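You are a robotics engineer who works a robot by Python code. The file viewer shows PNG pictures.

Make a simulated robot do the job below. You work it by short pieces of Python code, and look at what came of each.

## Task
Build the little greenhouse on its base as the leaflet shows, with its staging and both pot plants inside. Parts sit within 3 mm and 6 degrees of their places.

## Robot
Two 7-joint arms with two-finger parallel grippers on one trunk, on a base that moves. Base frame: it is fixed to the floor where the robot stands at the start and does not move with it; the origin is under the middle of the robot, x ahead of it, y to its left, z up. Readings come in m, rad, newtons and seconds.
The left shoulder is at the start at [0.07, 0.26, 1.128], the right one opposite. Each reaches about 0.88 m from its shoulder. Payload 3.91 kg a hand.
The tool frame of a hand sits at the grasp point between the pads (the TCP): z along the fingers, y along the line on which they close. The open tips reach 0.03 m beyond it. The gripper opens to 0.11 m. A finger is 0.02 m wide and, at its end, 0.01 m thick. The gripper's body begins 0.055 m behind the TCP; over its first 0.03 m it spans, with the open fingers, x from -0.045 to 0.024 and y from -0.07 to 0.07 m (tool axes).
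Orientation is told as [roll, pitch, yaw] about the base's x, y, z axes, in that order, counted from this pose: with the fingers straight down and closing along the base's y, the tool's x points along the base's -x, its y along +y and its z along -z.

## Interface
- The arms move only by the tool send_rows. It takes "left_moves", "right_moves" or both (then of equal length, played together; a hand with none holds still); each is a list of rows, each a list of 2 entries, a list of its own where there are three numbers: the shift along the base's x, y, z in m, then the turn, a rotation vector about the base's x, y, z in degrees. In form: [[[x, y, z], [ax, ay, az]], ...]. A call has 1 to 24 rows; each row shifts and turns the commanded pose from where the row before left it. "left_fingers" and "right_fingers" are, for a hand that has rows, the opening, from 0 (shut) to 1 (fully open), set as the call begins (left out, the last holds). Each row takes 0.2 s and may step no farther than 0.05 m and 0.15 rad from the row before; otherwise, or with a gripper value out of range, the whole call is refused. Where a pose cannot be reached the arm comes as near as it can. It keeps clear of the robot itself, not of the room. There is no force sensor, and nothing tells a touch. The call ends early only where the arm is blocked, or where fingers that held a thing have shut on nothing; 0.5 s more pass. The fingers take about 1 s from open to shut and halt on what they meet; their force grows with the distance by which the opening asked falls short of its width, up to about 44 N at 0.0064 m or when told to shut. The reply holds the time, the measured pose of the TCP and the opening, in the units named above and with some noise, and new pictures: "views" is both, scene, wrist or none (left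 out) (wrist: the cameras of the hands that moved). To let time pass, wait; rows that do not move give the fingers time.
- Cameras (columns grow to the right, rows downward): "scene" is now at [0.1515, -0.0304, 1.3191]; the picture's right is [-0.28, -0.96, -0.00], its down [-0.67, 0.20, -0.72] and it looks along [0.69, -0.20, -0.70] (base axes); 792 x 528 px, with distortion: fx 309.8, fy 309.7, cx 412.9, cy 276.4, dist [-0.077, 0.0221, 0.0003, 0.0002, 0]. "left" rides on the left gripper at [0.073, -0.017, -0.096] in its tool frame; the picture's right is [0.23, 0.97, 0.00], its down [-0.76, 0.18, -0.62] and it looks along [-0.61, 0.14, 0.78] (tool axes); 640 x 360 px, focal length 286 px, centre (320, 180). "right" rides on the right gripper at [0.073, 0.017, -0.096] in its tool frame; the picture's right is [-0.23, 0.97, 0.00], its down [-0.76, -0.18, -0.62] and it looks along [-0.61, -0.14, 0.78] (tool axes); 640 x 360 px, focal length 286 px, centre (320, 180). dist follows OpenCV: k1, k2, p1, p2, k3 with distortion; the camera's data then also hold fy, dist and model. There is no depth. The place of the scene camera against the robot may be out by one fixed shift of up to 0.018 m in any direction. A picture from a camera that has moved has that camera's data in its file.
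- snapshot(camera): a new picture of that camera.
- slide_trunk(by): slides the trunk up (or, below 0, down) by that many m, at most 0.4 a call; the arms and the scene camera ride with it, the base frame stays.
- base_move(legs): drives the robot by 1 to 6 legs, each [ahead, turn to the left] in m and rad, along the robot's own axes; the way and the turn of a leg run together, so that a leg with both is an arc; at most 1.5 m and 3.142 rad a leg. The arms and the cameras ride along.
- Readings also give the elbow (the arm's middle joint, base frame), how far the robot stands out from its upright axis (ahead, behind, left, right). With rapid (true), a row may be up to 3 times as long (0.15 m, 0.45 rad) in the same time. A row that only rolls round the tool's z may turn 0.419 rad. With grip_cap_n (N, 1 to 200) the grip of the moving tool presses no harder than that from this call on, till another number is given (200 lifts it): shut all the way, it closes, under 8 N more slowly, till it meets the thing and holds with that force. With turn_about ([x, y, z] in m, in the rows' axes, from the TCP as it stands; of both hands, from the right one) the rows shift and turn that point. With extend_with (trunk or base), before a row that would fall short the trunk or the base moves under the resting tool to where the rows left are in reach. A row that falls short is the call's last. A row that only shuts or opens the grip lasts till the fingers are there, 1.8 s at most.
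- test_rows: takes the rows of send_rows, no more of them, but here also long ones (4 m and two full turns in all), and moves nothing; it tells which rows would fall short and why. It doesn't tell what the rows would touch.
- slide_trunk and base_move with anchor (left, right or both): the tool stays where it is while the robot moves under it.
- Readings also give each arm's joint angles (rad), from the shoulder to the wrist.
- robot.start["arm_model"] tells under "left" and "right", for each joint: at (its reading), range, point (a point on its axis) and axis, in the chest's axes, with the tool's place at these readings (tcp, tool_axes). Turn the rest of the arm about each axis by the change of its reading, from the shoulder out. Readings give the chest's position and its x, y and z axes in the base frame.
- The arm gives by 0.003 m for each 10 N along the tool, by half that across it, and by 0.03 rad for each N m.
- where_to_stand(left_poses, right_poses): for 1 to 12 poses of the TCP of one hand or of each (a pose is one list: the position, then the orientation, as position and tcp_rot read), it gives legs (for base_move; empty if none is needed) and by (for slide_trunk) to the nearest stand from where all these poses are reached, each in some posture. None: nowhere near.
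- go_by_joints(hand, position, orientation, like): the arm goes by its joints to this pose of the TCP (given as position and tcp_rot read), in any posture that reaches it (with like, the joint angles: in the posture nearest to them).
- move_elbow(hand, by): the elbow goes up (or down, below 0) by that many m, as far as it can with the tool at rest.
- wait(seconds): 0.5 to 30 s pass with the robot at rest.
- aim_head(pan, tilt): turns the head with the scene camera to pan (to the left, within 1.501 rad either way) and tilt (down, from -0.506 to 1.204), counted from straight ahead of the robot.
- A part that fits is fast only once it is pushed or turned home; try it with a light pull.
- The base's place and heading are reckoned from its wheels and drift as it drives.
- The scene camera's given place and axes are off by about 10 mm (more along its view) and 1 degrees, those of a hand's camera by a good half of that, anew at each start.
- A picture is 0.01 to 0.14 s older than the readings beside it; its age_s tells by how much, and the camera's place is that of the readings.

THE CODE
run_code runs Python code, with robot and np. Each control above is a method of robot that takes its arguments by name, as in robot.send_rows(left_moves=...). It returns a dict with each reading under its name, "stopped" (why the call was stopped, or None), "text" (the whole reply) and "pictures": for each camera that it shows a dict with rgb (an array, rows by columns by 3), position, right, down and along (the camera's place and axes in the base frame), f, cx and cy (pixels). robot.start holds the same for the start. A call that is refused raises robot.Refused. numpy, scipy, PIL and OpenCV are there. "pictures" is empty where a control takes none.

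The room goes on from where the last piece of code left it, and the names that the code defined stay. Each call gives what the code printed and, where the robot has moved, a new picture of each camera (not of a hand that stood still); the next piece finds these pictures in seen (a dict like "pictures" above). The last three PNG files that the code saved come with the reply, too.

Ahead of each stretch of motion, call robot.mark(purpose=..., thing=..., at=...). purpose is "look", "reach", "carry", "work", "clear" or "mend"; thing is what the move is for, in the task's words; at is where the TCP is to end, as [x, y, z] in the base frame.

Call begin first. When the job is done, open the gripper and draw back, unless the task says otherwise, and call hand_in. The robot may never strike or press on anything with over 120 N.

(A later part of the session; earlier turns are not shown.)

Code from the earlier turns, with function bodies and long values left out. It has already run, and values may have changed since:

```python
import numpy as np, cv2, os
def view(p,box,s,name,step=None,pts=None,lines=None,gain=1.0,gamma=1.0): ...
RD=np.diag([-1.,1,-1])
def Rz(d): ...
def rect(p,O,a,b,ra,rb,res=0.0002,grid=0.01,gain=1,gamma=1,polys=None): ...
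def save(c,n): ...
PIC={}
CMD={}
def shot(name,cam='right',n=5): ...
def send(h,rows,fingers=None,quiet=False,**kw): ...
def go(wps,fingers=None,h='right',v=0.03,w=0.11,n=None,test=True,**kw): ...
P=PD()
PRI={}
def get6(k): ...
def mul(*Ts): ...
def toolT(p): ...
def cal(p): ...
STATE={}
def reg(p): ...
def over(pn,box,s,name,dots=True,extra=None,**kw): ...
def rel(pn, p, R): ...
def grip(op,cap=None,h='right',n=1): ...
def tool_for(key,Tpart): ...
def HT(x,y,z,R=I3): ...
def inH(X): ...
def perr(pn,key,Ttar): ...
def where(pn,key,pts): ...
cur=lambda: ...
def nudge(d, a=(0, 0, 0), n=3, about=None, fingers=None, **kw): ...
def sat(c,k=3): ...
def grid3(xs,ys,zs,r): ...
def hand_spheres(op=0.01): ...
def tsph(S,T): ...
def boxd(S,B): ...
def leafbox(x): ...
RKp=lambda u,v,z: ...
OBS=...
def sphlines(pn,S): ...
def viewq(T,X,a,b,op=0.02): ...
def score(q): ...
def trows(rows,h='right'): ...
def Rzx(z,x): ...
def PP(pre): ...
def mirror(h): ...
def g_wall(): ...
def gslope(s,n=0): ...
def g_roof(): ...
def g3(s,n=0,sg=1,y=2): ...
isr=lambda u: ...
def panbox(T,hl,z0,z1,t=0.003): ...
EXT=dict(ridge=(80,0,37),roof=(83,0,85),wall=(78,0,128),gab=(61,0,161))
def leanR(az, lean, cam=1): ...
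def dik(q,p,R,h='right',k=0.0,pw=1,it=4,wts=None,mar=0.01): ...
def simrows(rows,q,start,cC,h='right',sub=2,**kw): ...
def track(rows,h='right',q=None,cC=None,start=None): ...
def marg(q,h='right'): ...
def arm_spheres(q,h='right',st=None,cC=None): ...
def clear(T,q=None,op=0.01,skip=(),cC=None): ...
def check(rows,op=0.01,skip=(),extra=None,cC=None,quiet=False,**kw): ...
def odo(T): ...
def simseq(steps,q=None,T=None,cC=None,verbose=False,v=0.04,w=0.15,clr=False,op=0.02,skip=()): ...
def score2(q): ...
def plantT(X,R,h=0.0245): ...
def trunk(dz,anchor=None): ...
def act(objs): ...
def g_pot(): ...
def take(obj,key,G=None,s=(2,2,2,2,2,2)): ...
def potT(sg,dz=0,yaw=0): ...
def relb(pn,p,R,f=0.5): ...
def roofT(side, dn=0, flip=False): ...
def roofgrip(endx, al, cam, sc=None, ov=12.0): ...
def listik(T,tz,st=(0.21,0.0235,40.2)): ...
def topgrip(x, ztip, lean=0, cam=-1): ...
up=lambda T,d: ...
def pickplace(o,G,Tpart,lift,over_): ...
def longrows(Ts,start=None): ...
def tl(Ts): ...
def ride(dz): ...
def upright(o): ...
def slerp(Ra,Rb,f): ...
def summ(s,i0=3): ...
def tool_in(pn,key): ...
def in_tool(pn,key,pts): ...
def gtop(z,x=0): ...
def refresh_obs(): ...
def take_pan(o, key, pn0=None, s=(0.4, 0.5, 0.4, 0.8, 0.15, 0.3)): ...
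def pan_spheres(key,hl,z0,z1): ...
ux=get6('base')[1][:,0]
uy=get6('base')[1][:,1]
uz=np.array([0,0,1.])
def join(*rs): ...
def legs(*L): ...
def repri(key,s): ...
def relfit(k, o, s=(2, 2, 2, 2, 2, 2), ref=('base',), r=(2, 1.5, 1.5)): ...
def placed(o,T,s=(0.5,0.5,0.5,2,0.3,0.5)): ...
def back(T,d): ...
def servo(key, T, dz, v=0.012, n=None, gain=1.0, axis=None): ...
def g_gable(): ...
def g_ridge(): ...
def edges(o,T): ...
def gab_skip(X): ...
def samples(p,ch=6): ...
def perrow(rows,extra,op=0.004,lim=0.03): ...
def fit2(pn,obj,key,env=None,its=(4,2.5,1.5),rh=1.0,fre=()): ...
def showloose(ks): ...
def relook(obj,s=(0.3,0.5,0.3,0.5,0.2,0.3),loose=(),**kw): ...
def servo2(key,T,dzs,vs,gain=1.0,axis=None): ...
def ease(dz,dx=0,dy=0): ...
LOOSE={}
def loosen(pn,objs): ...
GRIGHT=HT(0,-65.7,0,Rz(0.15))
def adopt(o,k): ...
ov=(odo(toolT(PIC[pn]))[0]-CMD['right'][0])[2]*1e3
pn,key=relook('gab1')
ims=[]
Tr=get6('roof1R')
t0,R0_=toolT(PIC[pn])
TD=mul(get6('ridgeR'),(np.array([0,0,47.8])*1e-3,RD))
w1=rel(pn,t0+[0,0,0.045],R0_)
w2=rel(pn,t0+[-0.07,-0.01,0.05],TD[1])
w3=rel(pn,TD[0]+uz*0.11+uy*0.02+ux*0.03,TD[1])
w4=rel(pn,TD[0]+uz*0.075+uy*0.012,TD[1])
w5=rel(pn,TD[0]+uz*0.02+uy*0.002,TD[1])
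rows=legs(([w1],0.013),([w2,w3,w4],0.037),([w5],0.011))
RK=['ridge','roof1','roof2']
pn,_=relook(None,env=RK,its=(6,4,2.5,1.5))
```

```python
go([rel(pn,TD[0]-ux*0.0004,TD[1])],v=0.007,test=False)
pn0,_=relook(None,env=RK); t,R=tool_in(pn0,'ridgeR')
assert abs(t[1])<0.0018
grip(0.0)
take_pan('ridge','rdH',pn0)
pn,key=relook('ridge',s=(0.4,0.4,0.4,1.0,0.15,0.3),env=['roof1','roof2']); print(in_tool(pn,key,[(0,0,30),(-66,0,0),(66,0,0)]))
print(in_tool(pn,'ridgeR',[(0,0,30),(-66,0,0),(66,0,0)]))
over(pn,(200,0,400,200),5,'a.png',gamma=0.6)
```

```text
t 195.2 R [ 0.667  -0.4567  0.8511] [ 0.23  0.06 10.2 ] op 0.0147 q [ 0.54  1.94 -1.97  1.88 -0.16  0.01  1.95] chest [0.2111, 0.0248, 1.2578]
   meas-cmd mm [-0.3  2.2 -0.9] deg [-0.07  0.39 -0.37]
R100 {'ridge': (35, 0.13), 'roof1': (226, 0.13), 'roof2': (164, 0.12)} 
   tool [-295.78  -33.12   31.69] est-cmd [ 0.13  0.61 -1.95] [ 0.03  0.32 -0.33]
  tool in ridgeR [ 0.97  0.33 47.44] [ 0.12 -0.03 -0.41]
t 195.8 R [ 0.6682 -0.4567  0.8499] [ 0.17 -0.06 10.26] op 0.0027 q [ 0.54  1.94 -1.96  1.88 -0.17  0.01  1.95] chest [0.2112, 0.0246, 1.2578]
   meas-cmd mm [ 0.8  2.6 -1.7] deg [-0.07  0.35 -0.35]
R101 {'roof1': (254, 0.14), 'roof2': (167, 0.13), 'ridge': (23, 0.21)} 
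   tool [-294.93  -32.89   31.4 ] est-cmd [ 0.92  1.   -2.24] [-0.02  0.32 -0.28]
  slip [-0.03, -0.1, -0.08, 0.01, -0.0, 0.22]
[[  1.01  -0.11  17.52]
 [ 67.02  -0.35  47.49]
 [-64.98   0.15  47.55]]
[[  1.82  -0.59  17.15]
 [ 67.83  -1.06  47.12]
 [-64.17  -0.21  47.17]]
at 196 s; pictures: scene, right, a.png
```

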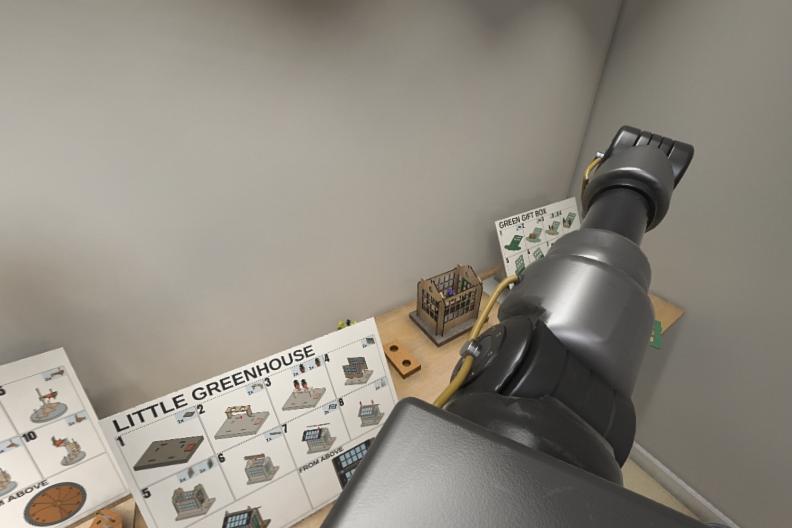

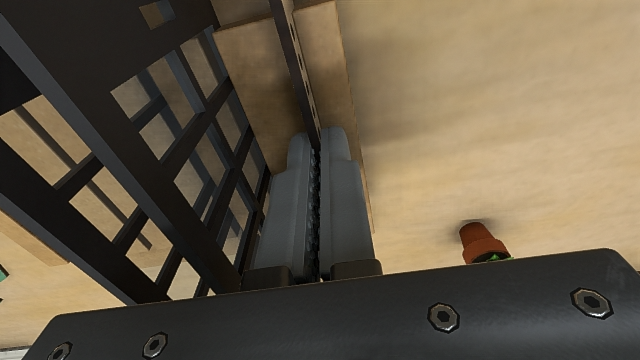

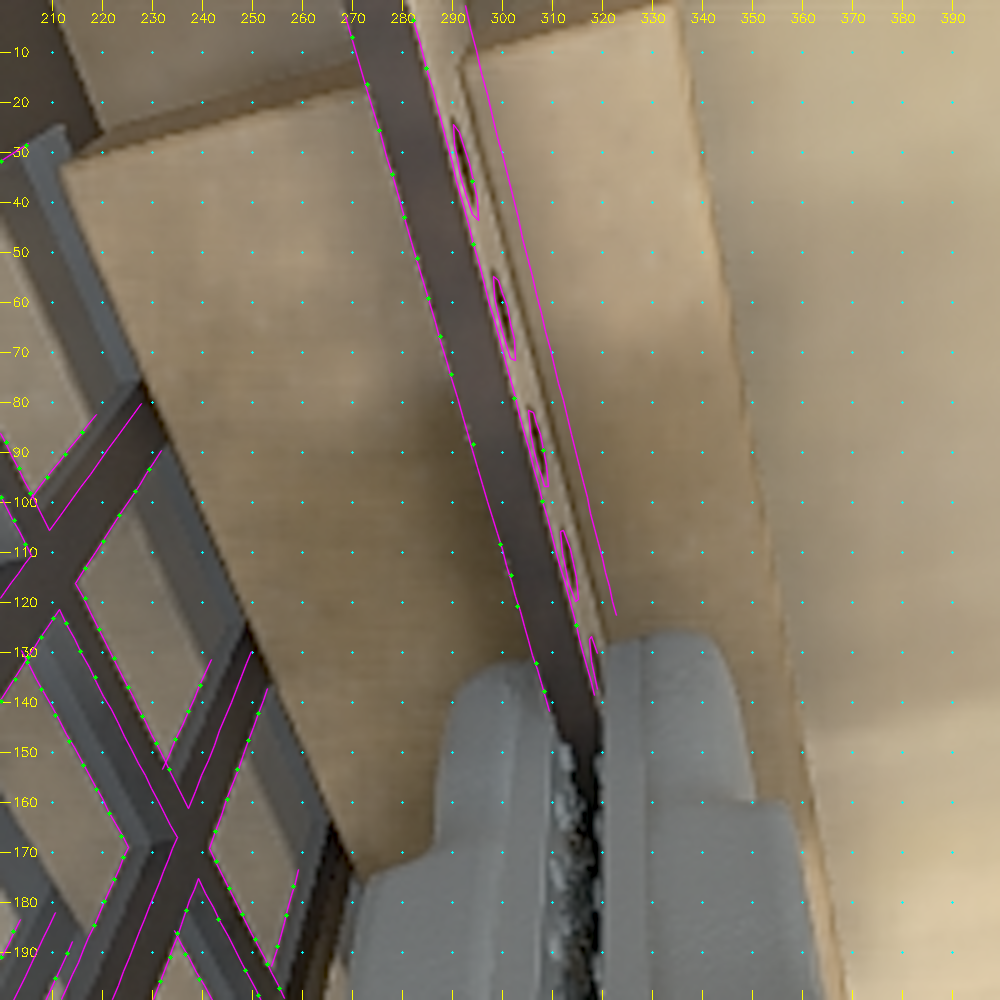

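```python
RIDGE=HT(0.35,0.5,143.0,Rz(90))
t0,R0_=toolT(PIC[pn]); Tt=tool_for(key,RIDGE)
a1=rel(pn,t0+uz*0.025,R0_); a2=rel(pn,t0+uz*0.105+uy*0.02+ux*0.02,R0_); a3=rel(pn,t0+uz*0.19+ux*0.12+uy*0.03,slerp(R0_,Tt[1],0.5)); a4=rel(pn,Tt[0]+uz*0.05-ux*0.035,slerp(R0_,Tt[1],0.97)); a5=rel(pn,Tt[0]+uz*0.04,Tt[1]); a6=rel(pn,Tt[0]+uz*0.026,Tt[1])
ex=pan_spheres(key,80,0,38)
rows=legs(([a1],0.01),([a2,a3,a4,a5],0.037),([a6],0.01)); check(rows,0.004,extra=ex); assert trows(rows)
c=perrow(rows,ex); assert c[5:-2].min()>0.012
robot.mark(purpose='carry',thing='ridge',at=rel(pn,*Tt)[0].tolist())
send('right',rows)
pn,key=relook('ridge',s=(0.3,0.4,0.3,1.0,0.1,0.3),its=(6,4,2.5,1.5),rh=1.3); e,a=perr(pn,key,RIDGE); print(where(pn,key,[(-66,0,0),(66,0,0)]))
over(pn,(150,0,500,280),4,'a.png',gamma=0.7); save(np.hstack([over(pn,(265,0,330,140),8,None,gamma=0.7),view(PIC[pn],(265,0,330,140),8,None,gamma=0.7)]),'b.png')
```

```text
rows 21 {'table': (7, 0), 'roof1': (2, 0), 'roof2': (19, 0), 'gab2': (9, 20), 'gab1': (8, 20), 'rack': (-10, 0)} ok True marg 0.29 end q [-0.44  2.16 -0.69  1.35 -0.42  0.73  0.7 ]
  0 part rack -9 hand roof1 1;  1 part rack -1 hand roof1 1;  2 part rack 7 hand roof1 1;  3 part rack 24 hand roof1 5;  4 part roof1 36 hand roof1 26;  14 part gab2 28 hand gab1 78;  15 part gab2 25 hand gab1 70;  16 part gab2 28 hand gab1 69;  17 part gab1 29 hand gab2 71;  18 part gab1 26 hand gab2 69;  19 part gab1 15 hand wall 61;  20 part gab1 8 hand gab2 59;
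t 200.5 R [ 0.9516 -0.3689  1.0355] [  0.17  -0.17 100.44] op 0.0027 q [-0.44  2.15 -0.66  1.35 -0.47  0.72  0.68] chest [0.2109, 0.0249, 1.2578]
   meas-cmd mm [ 1.2  1.3 -1.1] deg [-0.18  0.13 -0.35]
R102 {'base': (3, 0.16), 'stag': (57, 0.17), 'wall1': (179, 0.09), 'wall2': (83, 0.19), 'gab2': (23, 0.2), 'ridge': (38, 0.12)} 
   tool [  1.69   1.71 216.99] est-cmd [ 2.31  1.47 -1.78] [-0.11  0.18 -0.36]
  slip [-0.0, 0.06, -0.03, 0.07, -0.0, -0.06]
  part err mm [ 1.27  0.42 26.43] deg [ 0.25  0.22 -0.13]
[[  1.46 -65.08 169.15]
 [  1.77  66.92 169.72]]
at 200 s; pictures: scene, right, a.png, b.png
```

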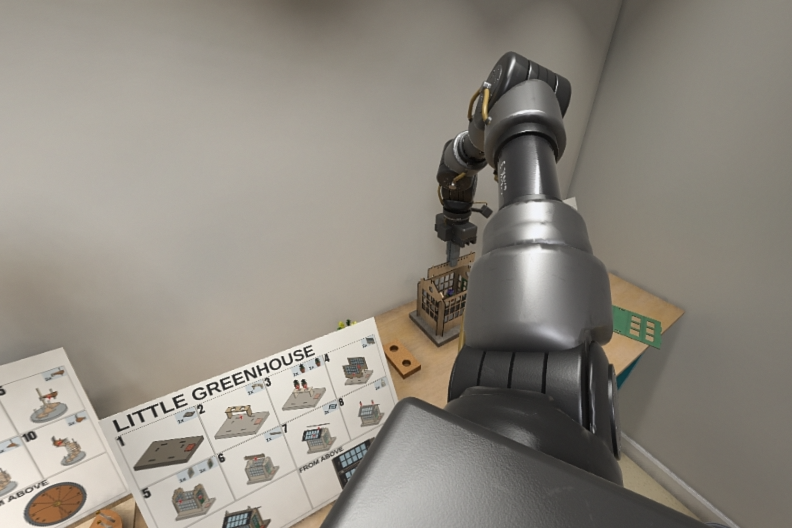

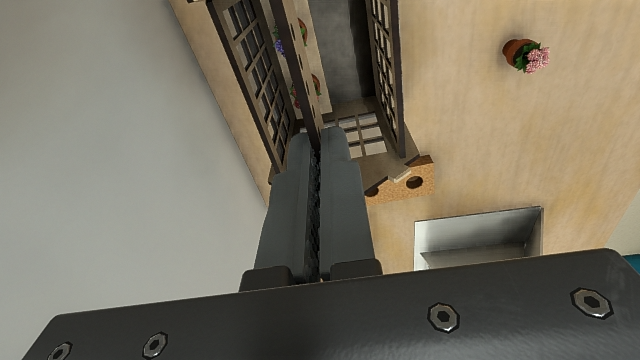

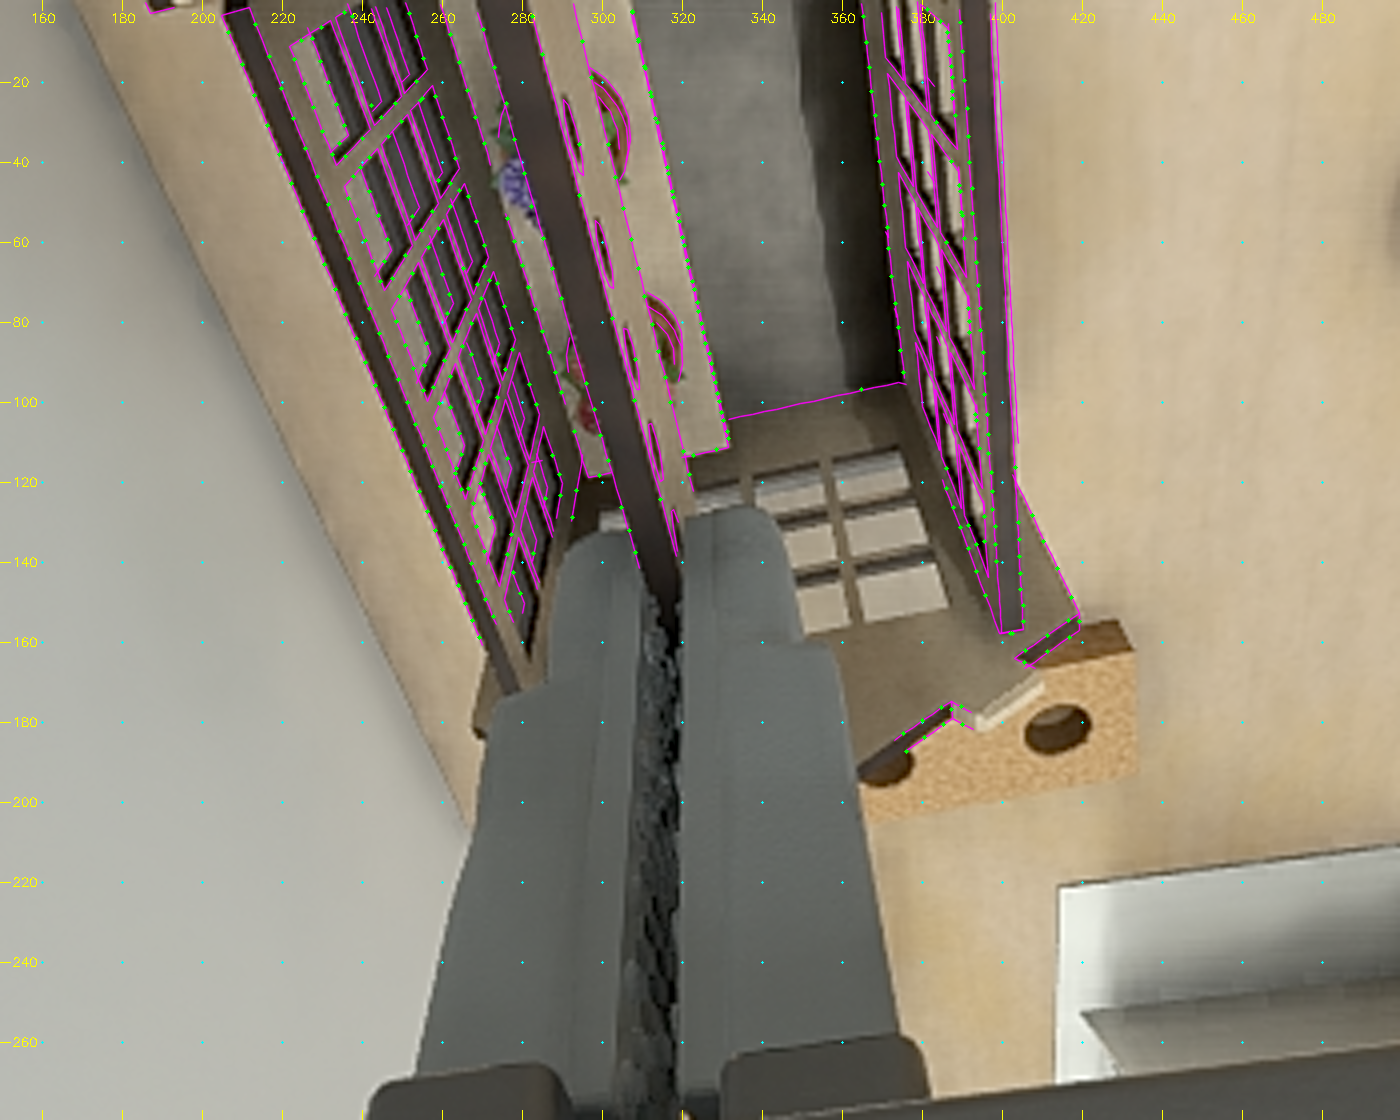

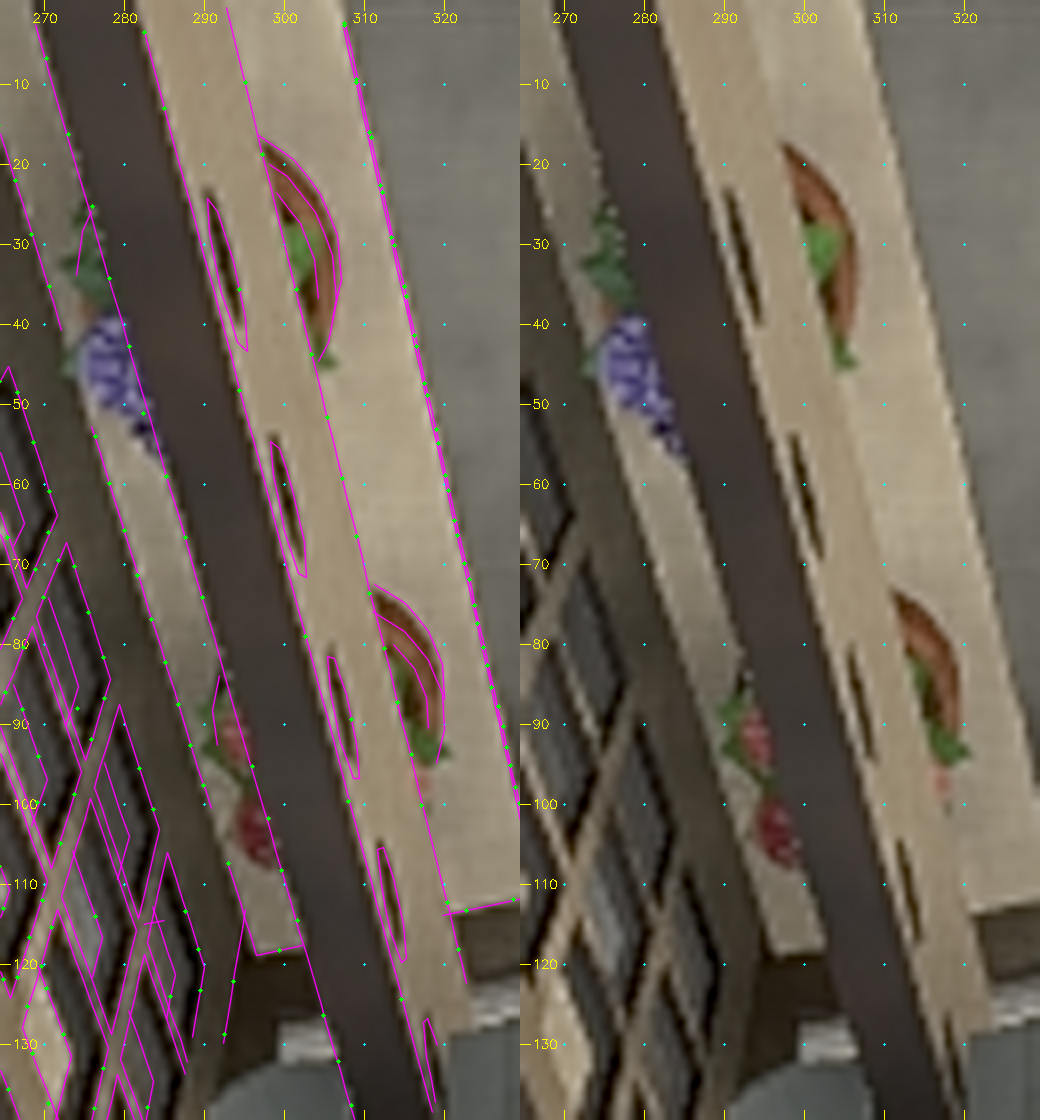

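```python
P[key+'.x']-=0.65; PRI[key+'.x']=(P[key+'.x'],0.05); perr(pn,key,RIDGE); print(in_tool(pn,key,[(0,0,30)]))
servo(key,RIDGE,20.5,n=3,gain=0.8)
pn,key=relook('ridge',s=(0.02,0.2,0.1,0.3,0.05,0.1)); e,a=perr(pn,key,RIDGE); print(where(pn,key,[(-66,0,0),(66,0,0)]))
```

```text
part err mm [ 1.26 -0.23 26.43] deg [ 0.25  0.22 -0.13]
[[ 1.66 -0.08 17.55]]
t 201.4 R [ 0.9494 -0.3696  1.0301] [ -0.23   0.11 100.55] op 0.0027 q [-0.43  2.14 -0.66  1.36 -0.46  0.7   0.68] chest [0.2111, 0.0249, 1.2578]
   meas-cmd mm [ 0.6  0.9 -0.4] deg [-0.21 -0.16 -0.38]
R103 {'base': (25, 0.27), 'stag': (40, 0.23), 'wall1': (194, 0.09), 'wall2': (96, 0.16), 'gab1': (2, 0.57), 'gab2': (20, 0.25), 'ridge': (36, 0.14)} 
   tool [ -0.58   2.14 211.23] est-cmd [ 1.2   1.33 -1.6 ] [-0.16 -0.01 -0.45]
  slip [0.0, -0.0, -0.0, 0.01, -0.0, -0.02]
  part err mm [-0.73 -0.05 20.68] deg [-0.04 -0.11 -0.15]
[[ -0.55 -65.55 163.72]
 [ -0.21  66.45 163.63]]
at 201 s; pictures: scene, right
```

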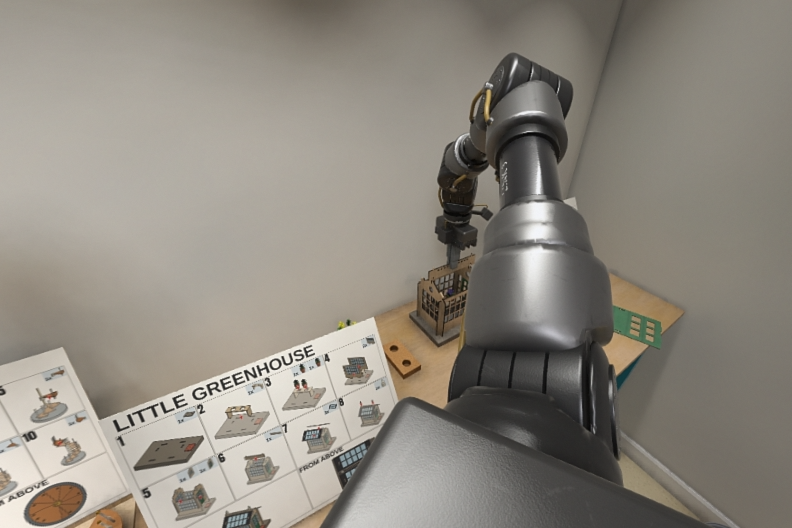

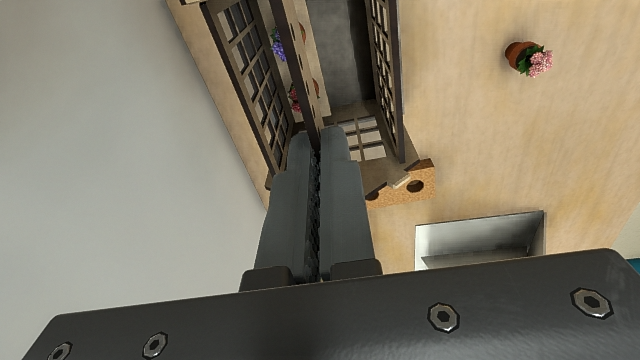

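```python
servo(key,RIDGE,11.5,n=3,gain=0.6)
pn,key=relook('ridge',s=(0.02,0.2,0.3,0.3,0.2,0.1)); e,a=perr(pn,key,RIDGE)
if e[2]<12.8 and np.abs(e[:2]).max()<1.0:
    servo(key,RIDGE,2.5,n=4,gain=0.5)
    pn,key=relook('ridge',s=(0.02,0.2,0.5,0.3,0.3,0.1)); e,a=perr(pn,key,RIDGE)
```

```text
t 202.3 R [ 0.95   -0.3692  1.0214] [ -0.23   0.11 100.55] op 0.0027 q [-0.45  2.13 -0.65  1.36 -0.46  0.68  0.68] chest [0.2113, 0.0249, 1.2578]
   meas-cmd mm [ 0.2  0.5 -0.6] deg [-0.26 -0.16 -0.49]
R104 {'base': (30, 0.61), 'stag': (22, 0.33), 'wall1': (210, 0.18), 'wall2': (85, 0.55), 'gab1': (4, 0.98), 'gab2': (18, 1.17), 'ridge': (36, 0.14)} 
   tool [ -0.7    1.94 201.55] est-cmd [ 0.64  1.01 -2.1 ] [-0.2  -0.02 -0.63]
  slip [-0.0, -0.01, -0.04, -0.02, -0.01, 0.0]
  part err mm [-0.89 -0.27 10.96] deg [-0.04 -0.07 -0.23]
t 203.5 R [ 0.9503 -0.3687  1.0177] [ -0.34  -0.69 101.24] op 0.0027 q [-0.46  2.12 -0.64  1.35 -0.45  0.69  0.67] chest [0.2104, 0.024, 1.2581]
   meas-cmd mm [-0.2  0.6  4.1] deg [ 0.48 -0.07  0.06]
R105 {'base': (4, 0.22), 'stag': (26, 0.45), 'wall1': (214, 0.17), 'wall2': (121, 0.2), 'gab1': (2, 2.22), 'gab2': (23, 0.66), 'ridge': (36, 0.17)} 
   tool [ -0.74   2.16 197.37] est-cmd [0.12 1.02 2.17] [ 0.85  0.07 -0.03]
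  slip [-0.0, -0.01, -0.06, 0.15, 0.02, 0.04]
  part err mm [-0.85  0.85  6.69] deg [ 1.01 -0.    0.51]
at 204 s; pictures: scene, right
```

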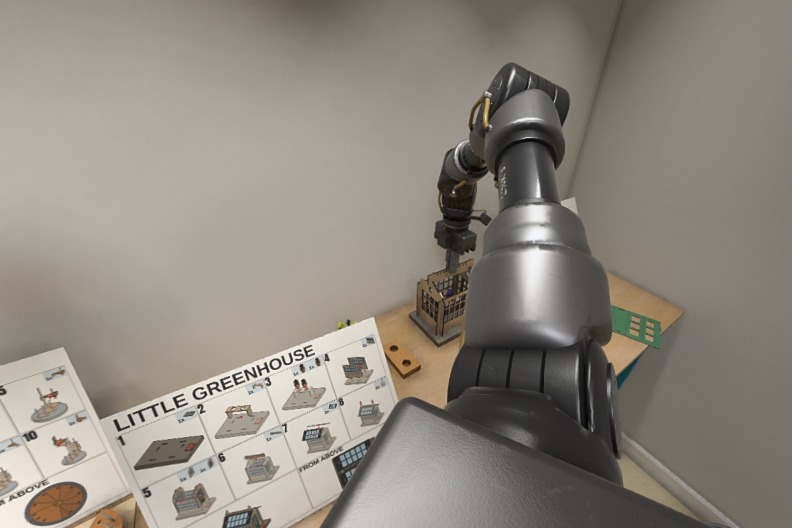

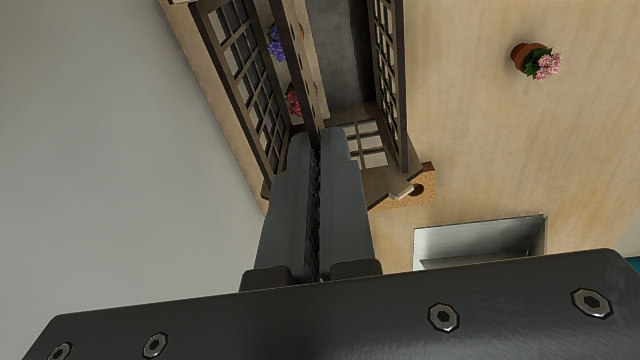

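```python
for k in ['R102','R103','R104','R105']:
    LOOSE.clear()
    for o in('wall1','wall2','gab2'): LOOSE[o]=o+'LR98'
    lk=loosen(k,['wall1','wall2','gab2']); kk=PIC[k]['state']['ridge']; fit2(k,'ridge',kk,fre=lk,its=(2.5,2,1.5,1.2)); showloose(lk)
    print('  ridge notches',where(k,kk,[(-66,0,0),(66,0,0)]).tolist(),' gab2',where(k,PIC[k]['state']['gab2'],[(0,0,0),(0,0,151)]).tolist())
over(pn,(150,0,450,230),5,'a.png',gamma=0.7)
reg(shot('C105','scene',9)); save(view(PIC['C105'],(405,240,480,340),10,None,gamma=0.8),'b.png')
```

```text
R102 {'base': (4, 0.25), 'stag': (58, 0.17), 'wall1': (180, 0.06), 'wall2': (85, 0.21), 'gab2': (23, 0.16), 'ridge': (41, 0.12)} 
   tool [  1.39   1.92 217.03] est-cmd [ 1.98  1.62 -1.73] [-0.15  0.07 -0.33]
   wall1LR102. [-0.0, -0.18, 0.0, -0.26, -0.0, -0.17]
   wall2LR102. [0.14, -0.16, 0.04, 0.02, -0.01, -0.13]
   gab2LR102. [0.34, -0.07, -0.02, -0.02, 0.03, 0.01]
  ridge notches [[1.24, -65.58, 169.29], [1.58, 66.42, 169.71]]  gab2 [[-0.01, 66.43, 0.29], [0.12, 66.72, 151.29]]
R103 {'base': (27, 0.28), 'stag': (38, 0.2), 'wall1': (191, 0.09), 'wall2': (97, 0.15), 'gab1': (2, 0.41), 'gab2': (19, 0.2), 'ridge': (36, 0.15)} 
   tool [ -0.84   2.13 211.48] est-cmd [ 0.95  1.28 -1.35] [-0.18 -0.09 -0.42]
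   wall1LR103. [-0.09, -0.19, 0.06, -0.24, -0.02, -0.12]
   wall2LR103. [0.03, -0.04, 0.06, 0.06, -0.02, -0.16]
   gab2LR103. [0.29, -0.05, -0.01, -0.01, 0.03, -0.01]
  ridge notches [[-0.71, -65.58, 164.0], [-0.44, 66.42, 163.85]]  gab2 [[-0.06, 66.45, 0.3], [0.08, 66.71, 151.3]]
R104 {'base': (5, 0.18), 'stag': (28, 0.17), 'wall1': (211, 0.08), 'wall2': (98, 0.22), 'gab1': (4, 0.35), 'gab2': (23, 0.14), 'ridge': (36, 0.14)} 
   tool [ -0.79   1.88 201.68] est-cmd [ 0.56  0.94 -1.97] [-0.22 -0.11 -0.53]
   wall1LR104. [-0.07, -0.23, 0.06, -0.14, -0.03, -0.13]
   wall2LR104. [-0.05, -0.13, 0.06, 0.03, -0.02, -0.1]
   gab2LR104. [0.37, -0.08, -0.03, 0.28, 0.04, 0.01]
  ridge notches [[-0.73, -65.84, 154.18], [-0.43, 66.15, 154.0]]  gab2 [[0.02, 66.42, 0.29], [0.18, 65.94, 151.29]]
R105 {'base': (8, 0.33), 'stag': (29, 0.15), 'wall1': (215, 0.1), 'wall2': (120, 0.19), 'gab1': (2, 1.55), 'gab2': (25, 0.16), 'ridge': (36, 0.16)} 
   tool [ -0.72   2.37 198.11] est-cmd [0.1  1.23 2.92] [0.73 0.03 0.03]
   wall1LR105. [0.09, -0.33, 0.1, -0.1, 0.01, -0.09]
   wall2LR105. [0.22, -0.07, 0.05, 0.07, 0.02, -0.15]
   gab2LR105. [0.43, -0.32, -0.02, -0.27, 0.02, 0.02]
  ridge notches [[0.21, -64.53, 149.41], [-1.12, 67.45, 151.44]]  gab2 [[0.08, 66.18, 0.29], [0.19, 67.15, 151.29]]
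at 204 s; pictures: a.png, b.png
```

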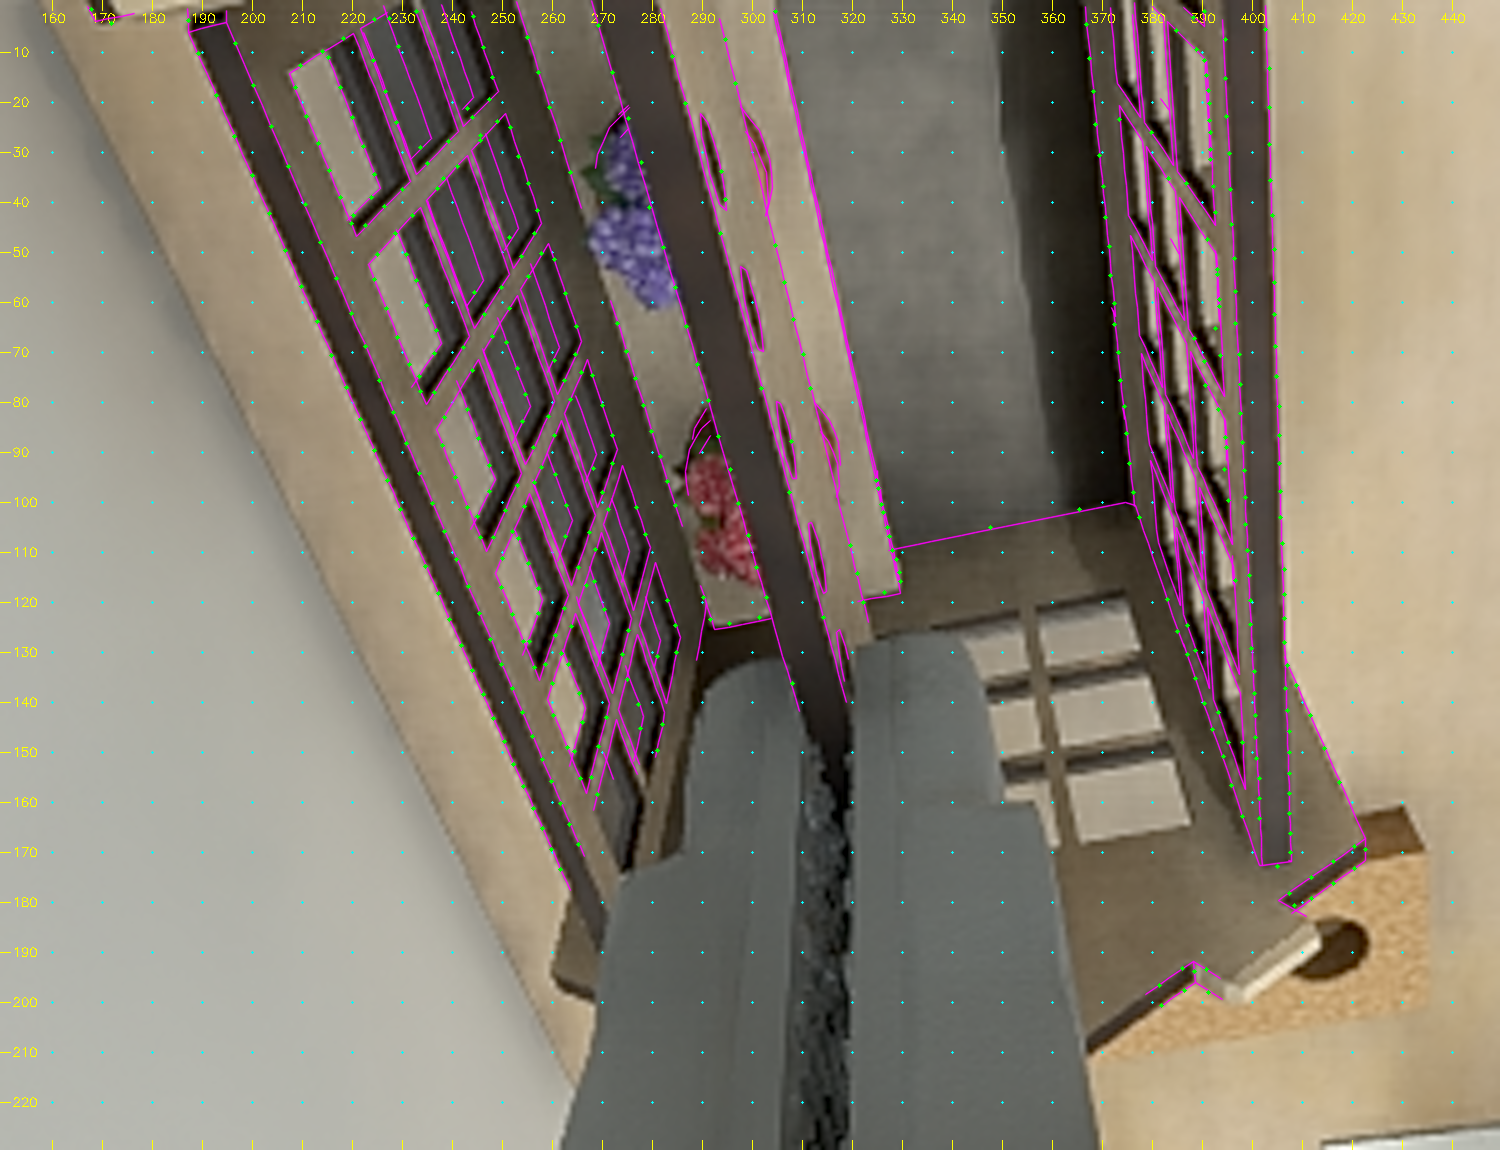

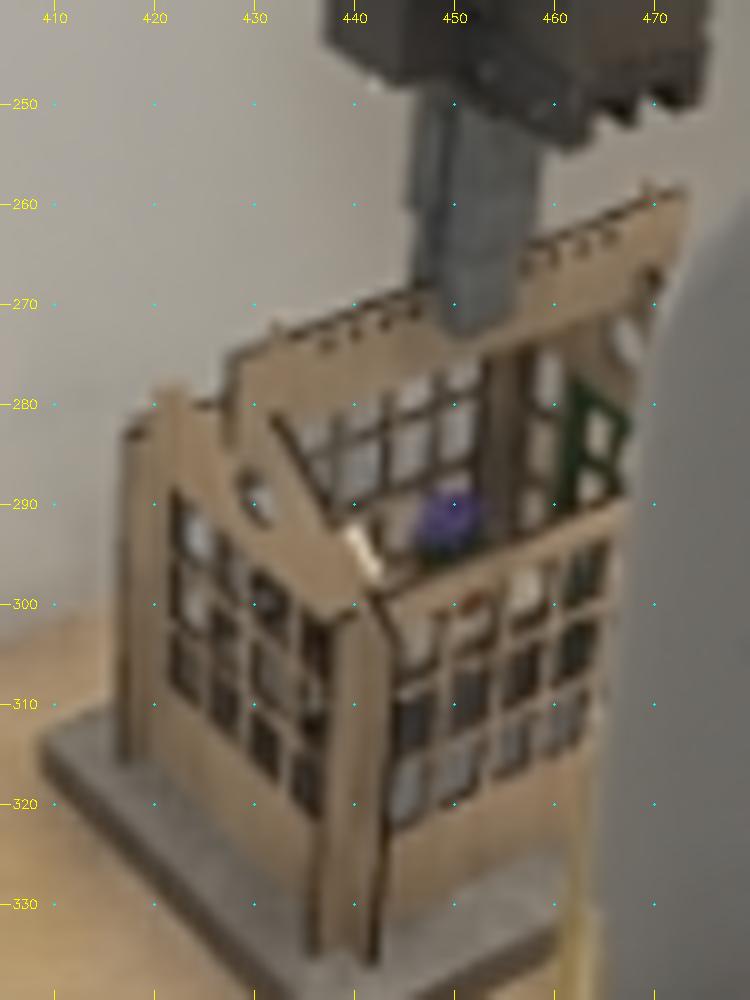

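```python
del PIC['C105']
RIDGE=HT(0.2,0.45,143.0,Rz(90))
send('right',[[[0,0,0.003],[0,0,0]],[[0,0,0.002],[0,0,0]],[(ux*0.0008+uy*0.0001+uz*0.0008).tolist(),[0,0,0]]])
pn,key=relook('ridge',s=(0.02,0.2,0.3,0.3,0.2,0.1),loose=['wall1','wall2','gab2'],its=(3,2,1.5,1.2)); e,a=perr(pn,key,RIDGE)
print('  ridge notches',where(pn,key,[(-66,0,0),(66,0,0)]).tolist(),' gab2',where(pn,PIC[pn]['state']['gab2'],[(0,0,0),(0,0,151)]).tolist())
```

```text
t 204.4 R [ 0.9528 -0.3681  1.0181] [ -0.29   0.17 101.13] op 0.0027 q [-0.46  2.12 -0.64  1.35 -0.46  0.68  0.67] chest [0.2115, 0.0246, 1.2579]
   meas-cmd mm [ 1.   1.2 -1.1] deg [-0.3  -0.18 -0.11]
R106 {'base': (4, 0.27), 'stag': (46, 0.22), 'wall1': (206, 0.08), 'wall2': (106, 0.17), 'gab1': (2, 1.4), 'gab2': (23, 0.22), 'ridge': (39, 0.11)} 
   tool [  1.04   2.36 198.98] est-cmd [ 1.07  1.3  -2.01] [-0.1  -0.2  -0.22]
  slip [-0.0, 0.03, -0.06, -0.08, -0.03, -0.01]
   wall1LR106. [0.05, -0.19, 0.05, -0.15, -0.02, -0.2]
   wall2LR106. [0.18, -0.1, 0.06, 0.01, 0.02, -0.18]
   gab2LR106. [0.33, -0.22, -0.04, 0.1, 0.03, 0.03]
  part err mm [1.13 0.28 8.26] deg [ 0.05 -0.16  0.32]
  ridge notches [[1.69, -65.27, 151.2], [0.97, 66.73, 151.31]]  gab2 [[-0.02, 66.28, 0.28], [0.13, 66.25, 151.28]]
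at 204 s; pictures: scene
```

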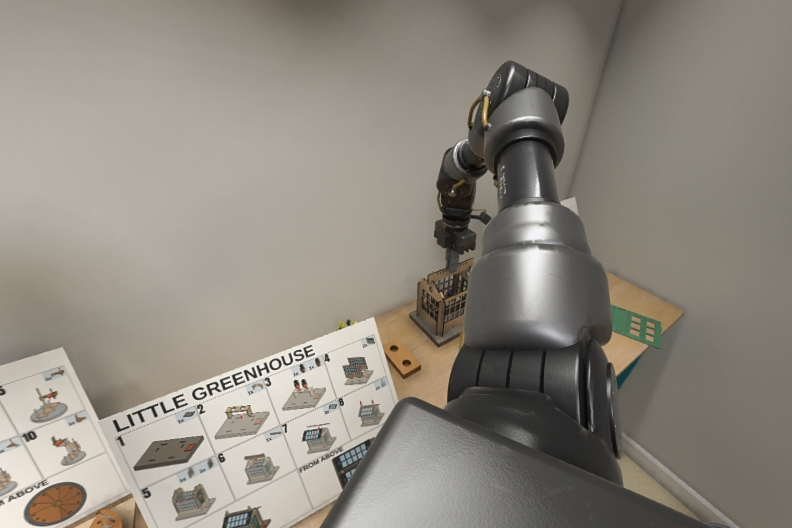

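```python
nudge((-0.5,-0.1,-1.5),(0,0,-0.15),n=2)
pn,key=relook('ridge',s=(0.02,0.2,0.3,0.3,0.2,0.1),loose=['wall1','wall2','gab2'],its=(3,2,1.5,1.2)); e,a=perr(pn,key,RIDGE)
print('  ridge notches',where(pn,key,[(-66,0,0),(66,0,0)]).tolist(),' gab2',where(pn,PIC[pn]['state']['gab2'],[(0,0,0),(0,0,151)]).tolist())
```

```text
t 205.1 R [ 0.9514 -0.3684  1.0172] [ -0.29   0.17 101.13] op 0.0027 q [-0.46  2.12 -0.64  1.35 -0.46  0.68  0.67] chest [0.2112, 0.0247, 1.258]
   meas-cmd mm [ 0.7  1.1 -0.2] deg [-0.32 -0.25  0.03]
R107 {'base': (5, 0.33), 'stag': (35, 0.21), 'wall1': (213, 0.08), 'wall2': (108, 0.18), 'gab1': (2, 0.63), 'gab2': (22, 0.2), 'ridge': (36, 0.15)} 
   tool [  0.04   2.47 198.19] est-cmd [ 0.54  1.42 -1.3 ] [-0.15 -0.24 -0.05]
  slip [-0.0, 0.0, -0.04, -0.03, -0.02, -0.01]
   wall1LR107. [0.08, -0.26, 0.05, -0.15, -0.02, -0.13]
   wall2LR107. [0.15, -0.08, 0.08, -0.02, 0.0, -0.16]
   gab2LR107. [0.19, -0.25, -0.02, 0.02, 0.03, 0.01]
  part err mm [0.16 0.35 7.43] deg [ 0.02 -0.23  0.33]
  ridge notches [[0.74, -65.2, 150.41], [-0.02, 66.8, 150.45]]  gab2 [[-0.16, 66.25, 0.29], [-0.01, 66.44, 151.29]]
at 205 s; pictures: scene
```

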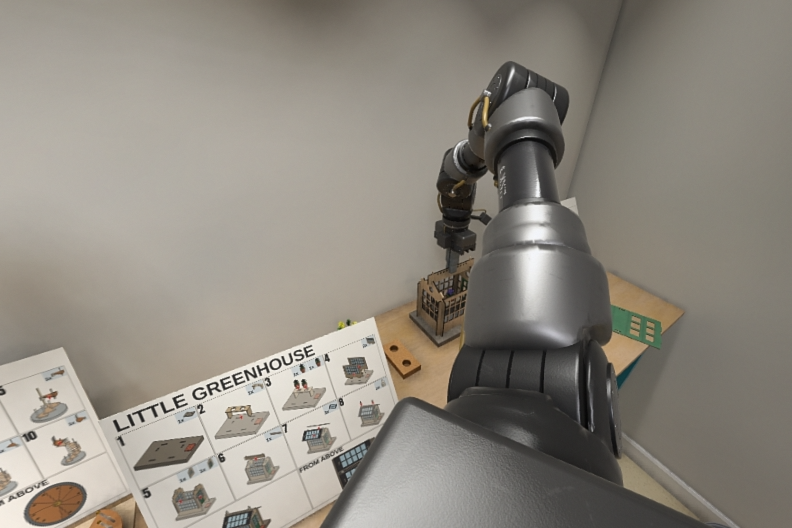

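```python
nudge((0.2,-0.1,-6),n=3)
pn,key=relook('ridge',s=(0.02,0.2,0.3,0.3,0.2,0.1),loose=['wall1','wall2','gab2'],its=(3,2,1.5,1.2)); e,a=perr(pn,key,RIDGE)
if e[2]<3.2:
    robot.mark(purpose='work',thing='ridge',at=(CMD['right'][0]-[0,0,e[2]*1e-3]).tolist())
    nudge((0,0,-e[2]-5.5),n=3)
    pn,key=relook('ridge',s=(0.02,0.2,0.5,0.3,0.2,0.1),loose=['wall1','wall2','gab2'],its=(3,2,1.5,1.2)); e,a=perr(pn,key,RIDGE)
print('  ridge notches',where(pn,key,[(-66,0,0),(66,0,0)]).tolist())
```

```text
t 206.2 R [ 0.9518 -0.3663  1.0127] [ -0.29   0.06 101.13] op 0.0027 q [-0.47  2.11 -0.63  1.35 -0.46  0.67  0.67] chest [0.2113, 0.0246, 1.258]
   meas-cmd mm [0.5 2.3 0.7] deg [-0.2  -0.21  0.07]
R108 {'base': (6, 0.15), 'stag': (25, 0.13), 'wall1': (217, 0.08), 'wall2': (105, 0.14), 'gab1': (4, 0.58), 'gab2': (22, 0.12), 'ridge': (36, 0.16)} 
   tool [  0.23   2.03 192.82] est-cmd [ 0.59  1.08 -0.68] [-0.13 -0.24 -0.1 ]
  slip [0.0, 0.01, -0.01, -0.01, 0.0, -0.03]
   wall1LR108. [-0.25, -0.21, 0.03, -0.18, -0.07, -0.21]
   wall2LR108. [-0.12, -0.1, 0.02, -0.0, -0.0, -0.2]
   gab2LR108. [0.32, -0.27, -0.04, 0.24, 0.03, 0.07]
  part err mm [ 0.34 -0.07  2.05] deg [ 0.03 -0.25  0.25]
t 207.1 R [ 0.9517 -0.367   1.0087] [ -0.46   0.52 100.9 ] op 0.0027 q [-0.5   2.12 -0.64  1.35 -0.42  0.67  0.7 ] chest [0.2099, 0.0242, 1.2569]
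   meas-cmd mm [0.3 1.6 4. ] deg [-0.62 -0.37 -0.08]
R109 {'base': (5, 0.18), 'stag': (18, 0.24), 'wall1': (217, 0.07), 'wall2': (111, 0.17), 'gab1': (5, 0.3), 'gab2': (24, 0.2), 'ridge': (37, 0.21)} 
   tool [  0.39   2.31 189.53] est-cmd [0.69 1.39 3.58] [-0.49 -0.4  -0.16]
  slip [0.0, 0.01, 0.01, 0.05, 0.0, -0.04]
   wall1LR109. [-0.25, -0.15, 0.03, -0.19, -0.03, -0.18]
   wall2LR109. [-0.09, -0.04, 0.01, 0.03, 0.0, -0.16]
   gab2LR109. [0.41, -0.39, -0.04, 0.06, 0.03, 0.02]
  part err mm [ 0.56 -0.12 -1.22] deg [-0.36 -0.28  0.15]
  ridge notches [[0.93, -65.66, 142.19], [0.59, 66.33, 141.37]]
at 207 s; pictures: scene, right
```

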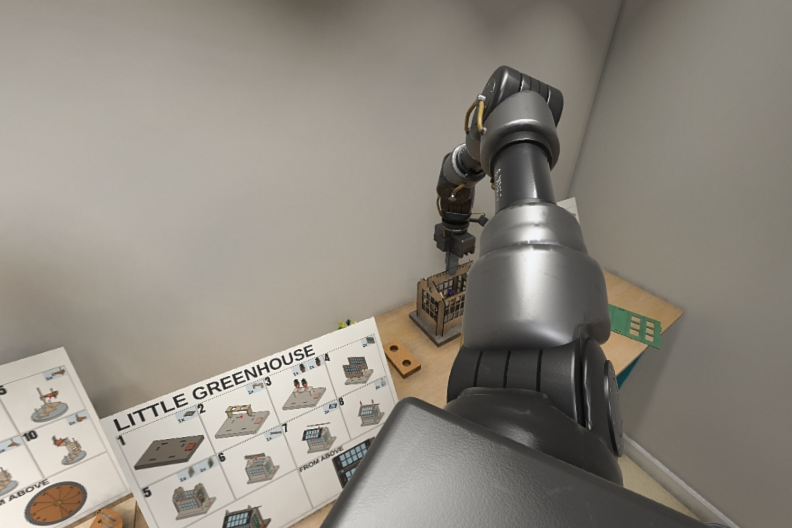

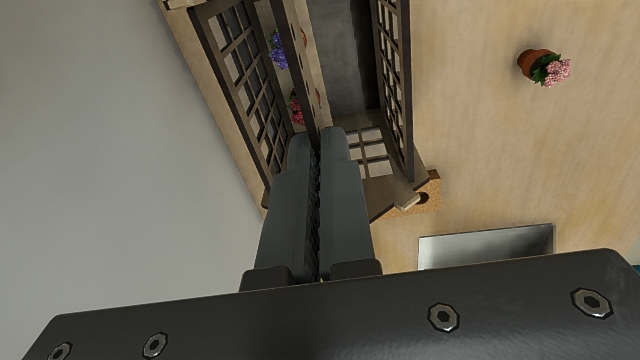

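```python
P['D.nd']=9.2; PRI['D.nd']=(9.2,0.3)
robot.mark(purpose='clear',thing='ridge',at=(CMD['right'][0]+[0,0,0.04]).tolist())
nudge((0,0,4.2),n=2); grip(0.024)
placed('ridge',HT(0,0,141.8,Rz(90)),s=(0.5,0.5,0.5,1.5,0.2,0.3)); P['ridgeP.x']=0.3; P['ridgeP.y']=-0.5
pn,_=relook(None,loose=['wall1','wall2','gab2'],fre=['ridgeP.'],its=(3,2,1.5,1.0)); perr(pn,'ridgeP',HT(0,0,141.8,Rz(90))); over(pn,(150,0,450,280),4,'a.png',gamma=0.7)
for o in('wall1','wall2','gab2'): adopt(o,LOOSE[o])
refresh_obs()
print({k:(inH(v[0]).round(0).tolist(),(v[2]*1e3).round(0).tolist()) for k,v in OBS.items()})
```

```text
t 207.8 R [ 0.9515 -0.3667  1.0088] [ -0.46   0.46 101.01] op 0.0027 q [-0.49  2.12 -0.64  1.36 -0.42  0.66  0.7 ] chest [0.2115, 0.025, 1.2559]
   meas-cmd mm [0.9 2.6 0. ] deg [-0.56 -0.46  0.01]
t 208.6 R [ 0.9513 -0.3668  1.0083] [  0.     0.23 101.01] op 0.0236 q [-0.5   2.12 -0.64  1.35 -0.42  0.68  0.7 ] chest [0.2117, 0.0248, 1.256]
   meas-cmd mm [ 0.6  2.6 -0.6] deg [-0.4   0.04  0.02]
R110 {'base': (5, 0.2), 'stag': (26, 0.22), 'ridge': (96, 0.12), 'wall1': (198, 0.1), 'wall2': (112, 0.19), 'gab1': (2, 0.52), 'gab2': (29, 0.15)} 
   tool [ -0.04   3.34 189.16] est-cmd [ 0.08  2.31 -0.99] [-0.31  0.02 -0.02]
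   wall1LR110. [0.39, -0.19, 0.03, -0.21, -0.02, -0.14]
   wall2LR110. [0.39, -0.08, 0.02, 0.01, 0.05, -0.12]
   gab2LR110. [0.3, -0.11, -0.01, 0.11, 0.07, -0.13]
  part err mm [0.04 0.19 0.18] deg [0.02 0.19 0.27]
{'table': ([-147.0, 46.0, -68.0], [310.0, 800.0, 50.0]), 'leaf': ([-196.0, 514.0, 117.0], [210.0, 151.0, 4.0]), 'gift': ([-27.0, -412.0, 114.0], [209.0, 150.0, 4.0]), 'wall': ([235.0, 41.0, 182.0], [100.0, 2000.0, 2000.0]), 'base': ([0.0, -7.0, -8.0], [75.0, 98.0, 9.0]), 'stag': ([20.0, -0.0, 21.0], [18.0, 53.0, 21.0]), 'pink': ([-192.0, 53.0, 9.0], [13.0, 13.0, 28.0]), 'yellow': ([-141.0, -113.0, 9.0], [13.0, 13.0, 28.0]), 'roof1': ([-297.0, -64.0, 27.0], [83.0, 3.0, 43.0]), 'roof2': ([-297.0, -96.0, 27.0], [83.0, 3.0, 43.0]), 'red': ([20.0, 24.0, 51.0], [12.0, 12.0, 28.0]), 'purple': ([21.0, -22.0, 51.0], [12.0, 12.0, 28.0]), 'wall1': ([48.0, 1.0, 63.0], [78.0, 3.0, 62.0]), 'wall2': ([-48.0, 1.0, 63.0], [78.0, 3.0, 62.0]), 'gab2': ([0.0, 66.0, 81.0], [61.0, 3.0, 81.0]), 'gab1': ([0.0, -66.0, 81.0], [61.0, 3.0, 81.0]), 'rack': ([-297.0, -127.0, -9.0], [57.0, 110.0, 8.0]), 'ridge': ([0.0, 0.0, 157.0], [80.0, 3.0, 15.0])}
at 209 s; pictures: scene, right, a.png
```

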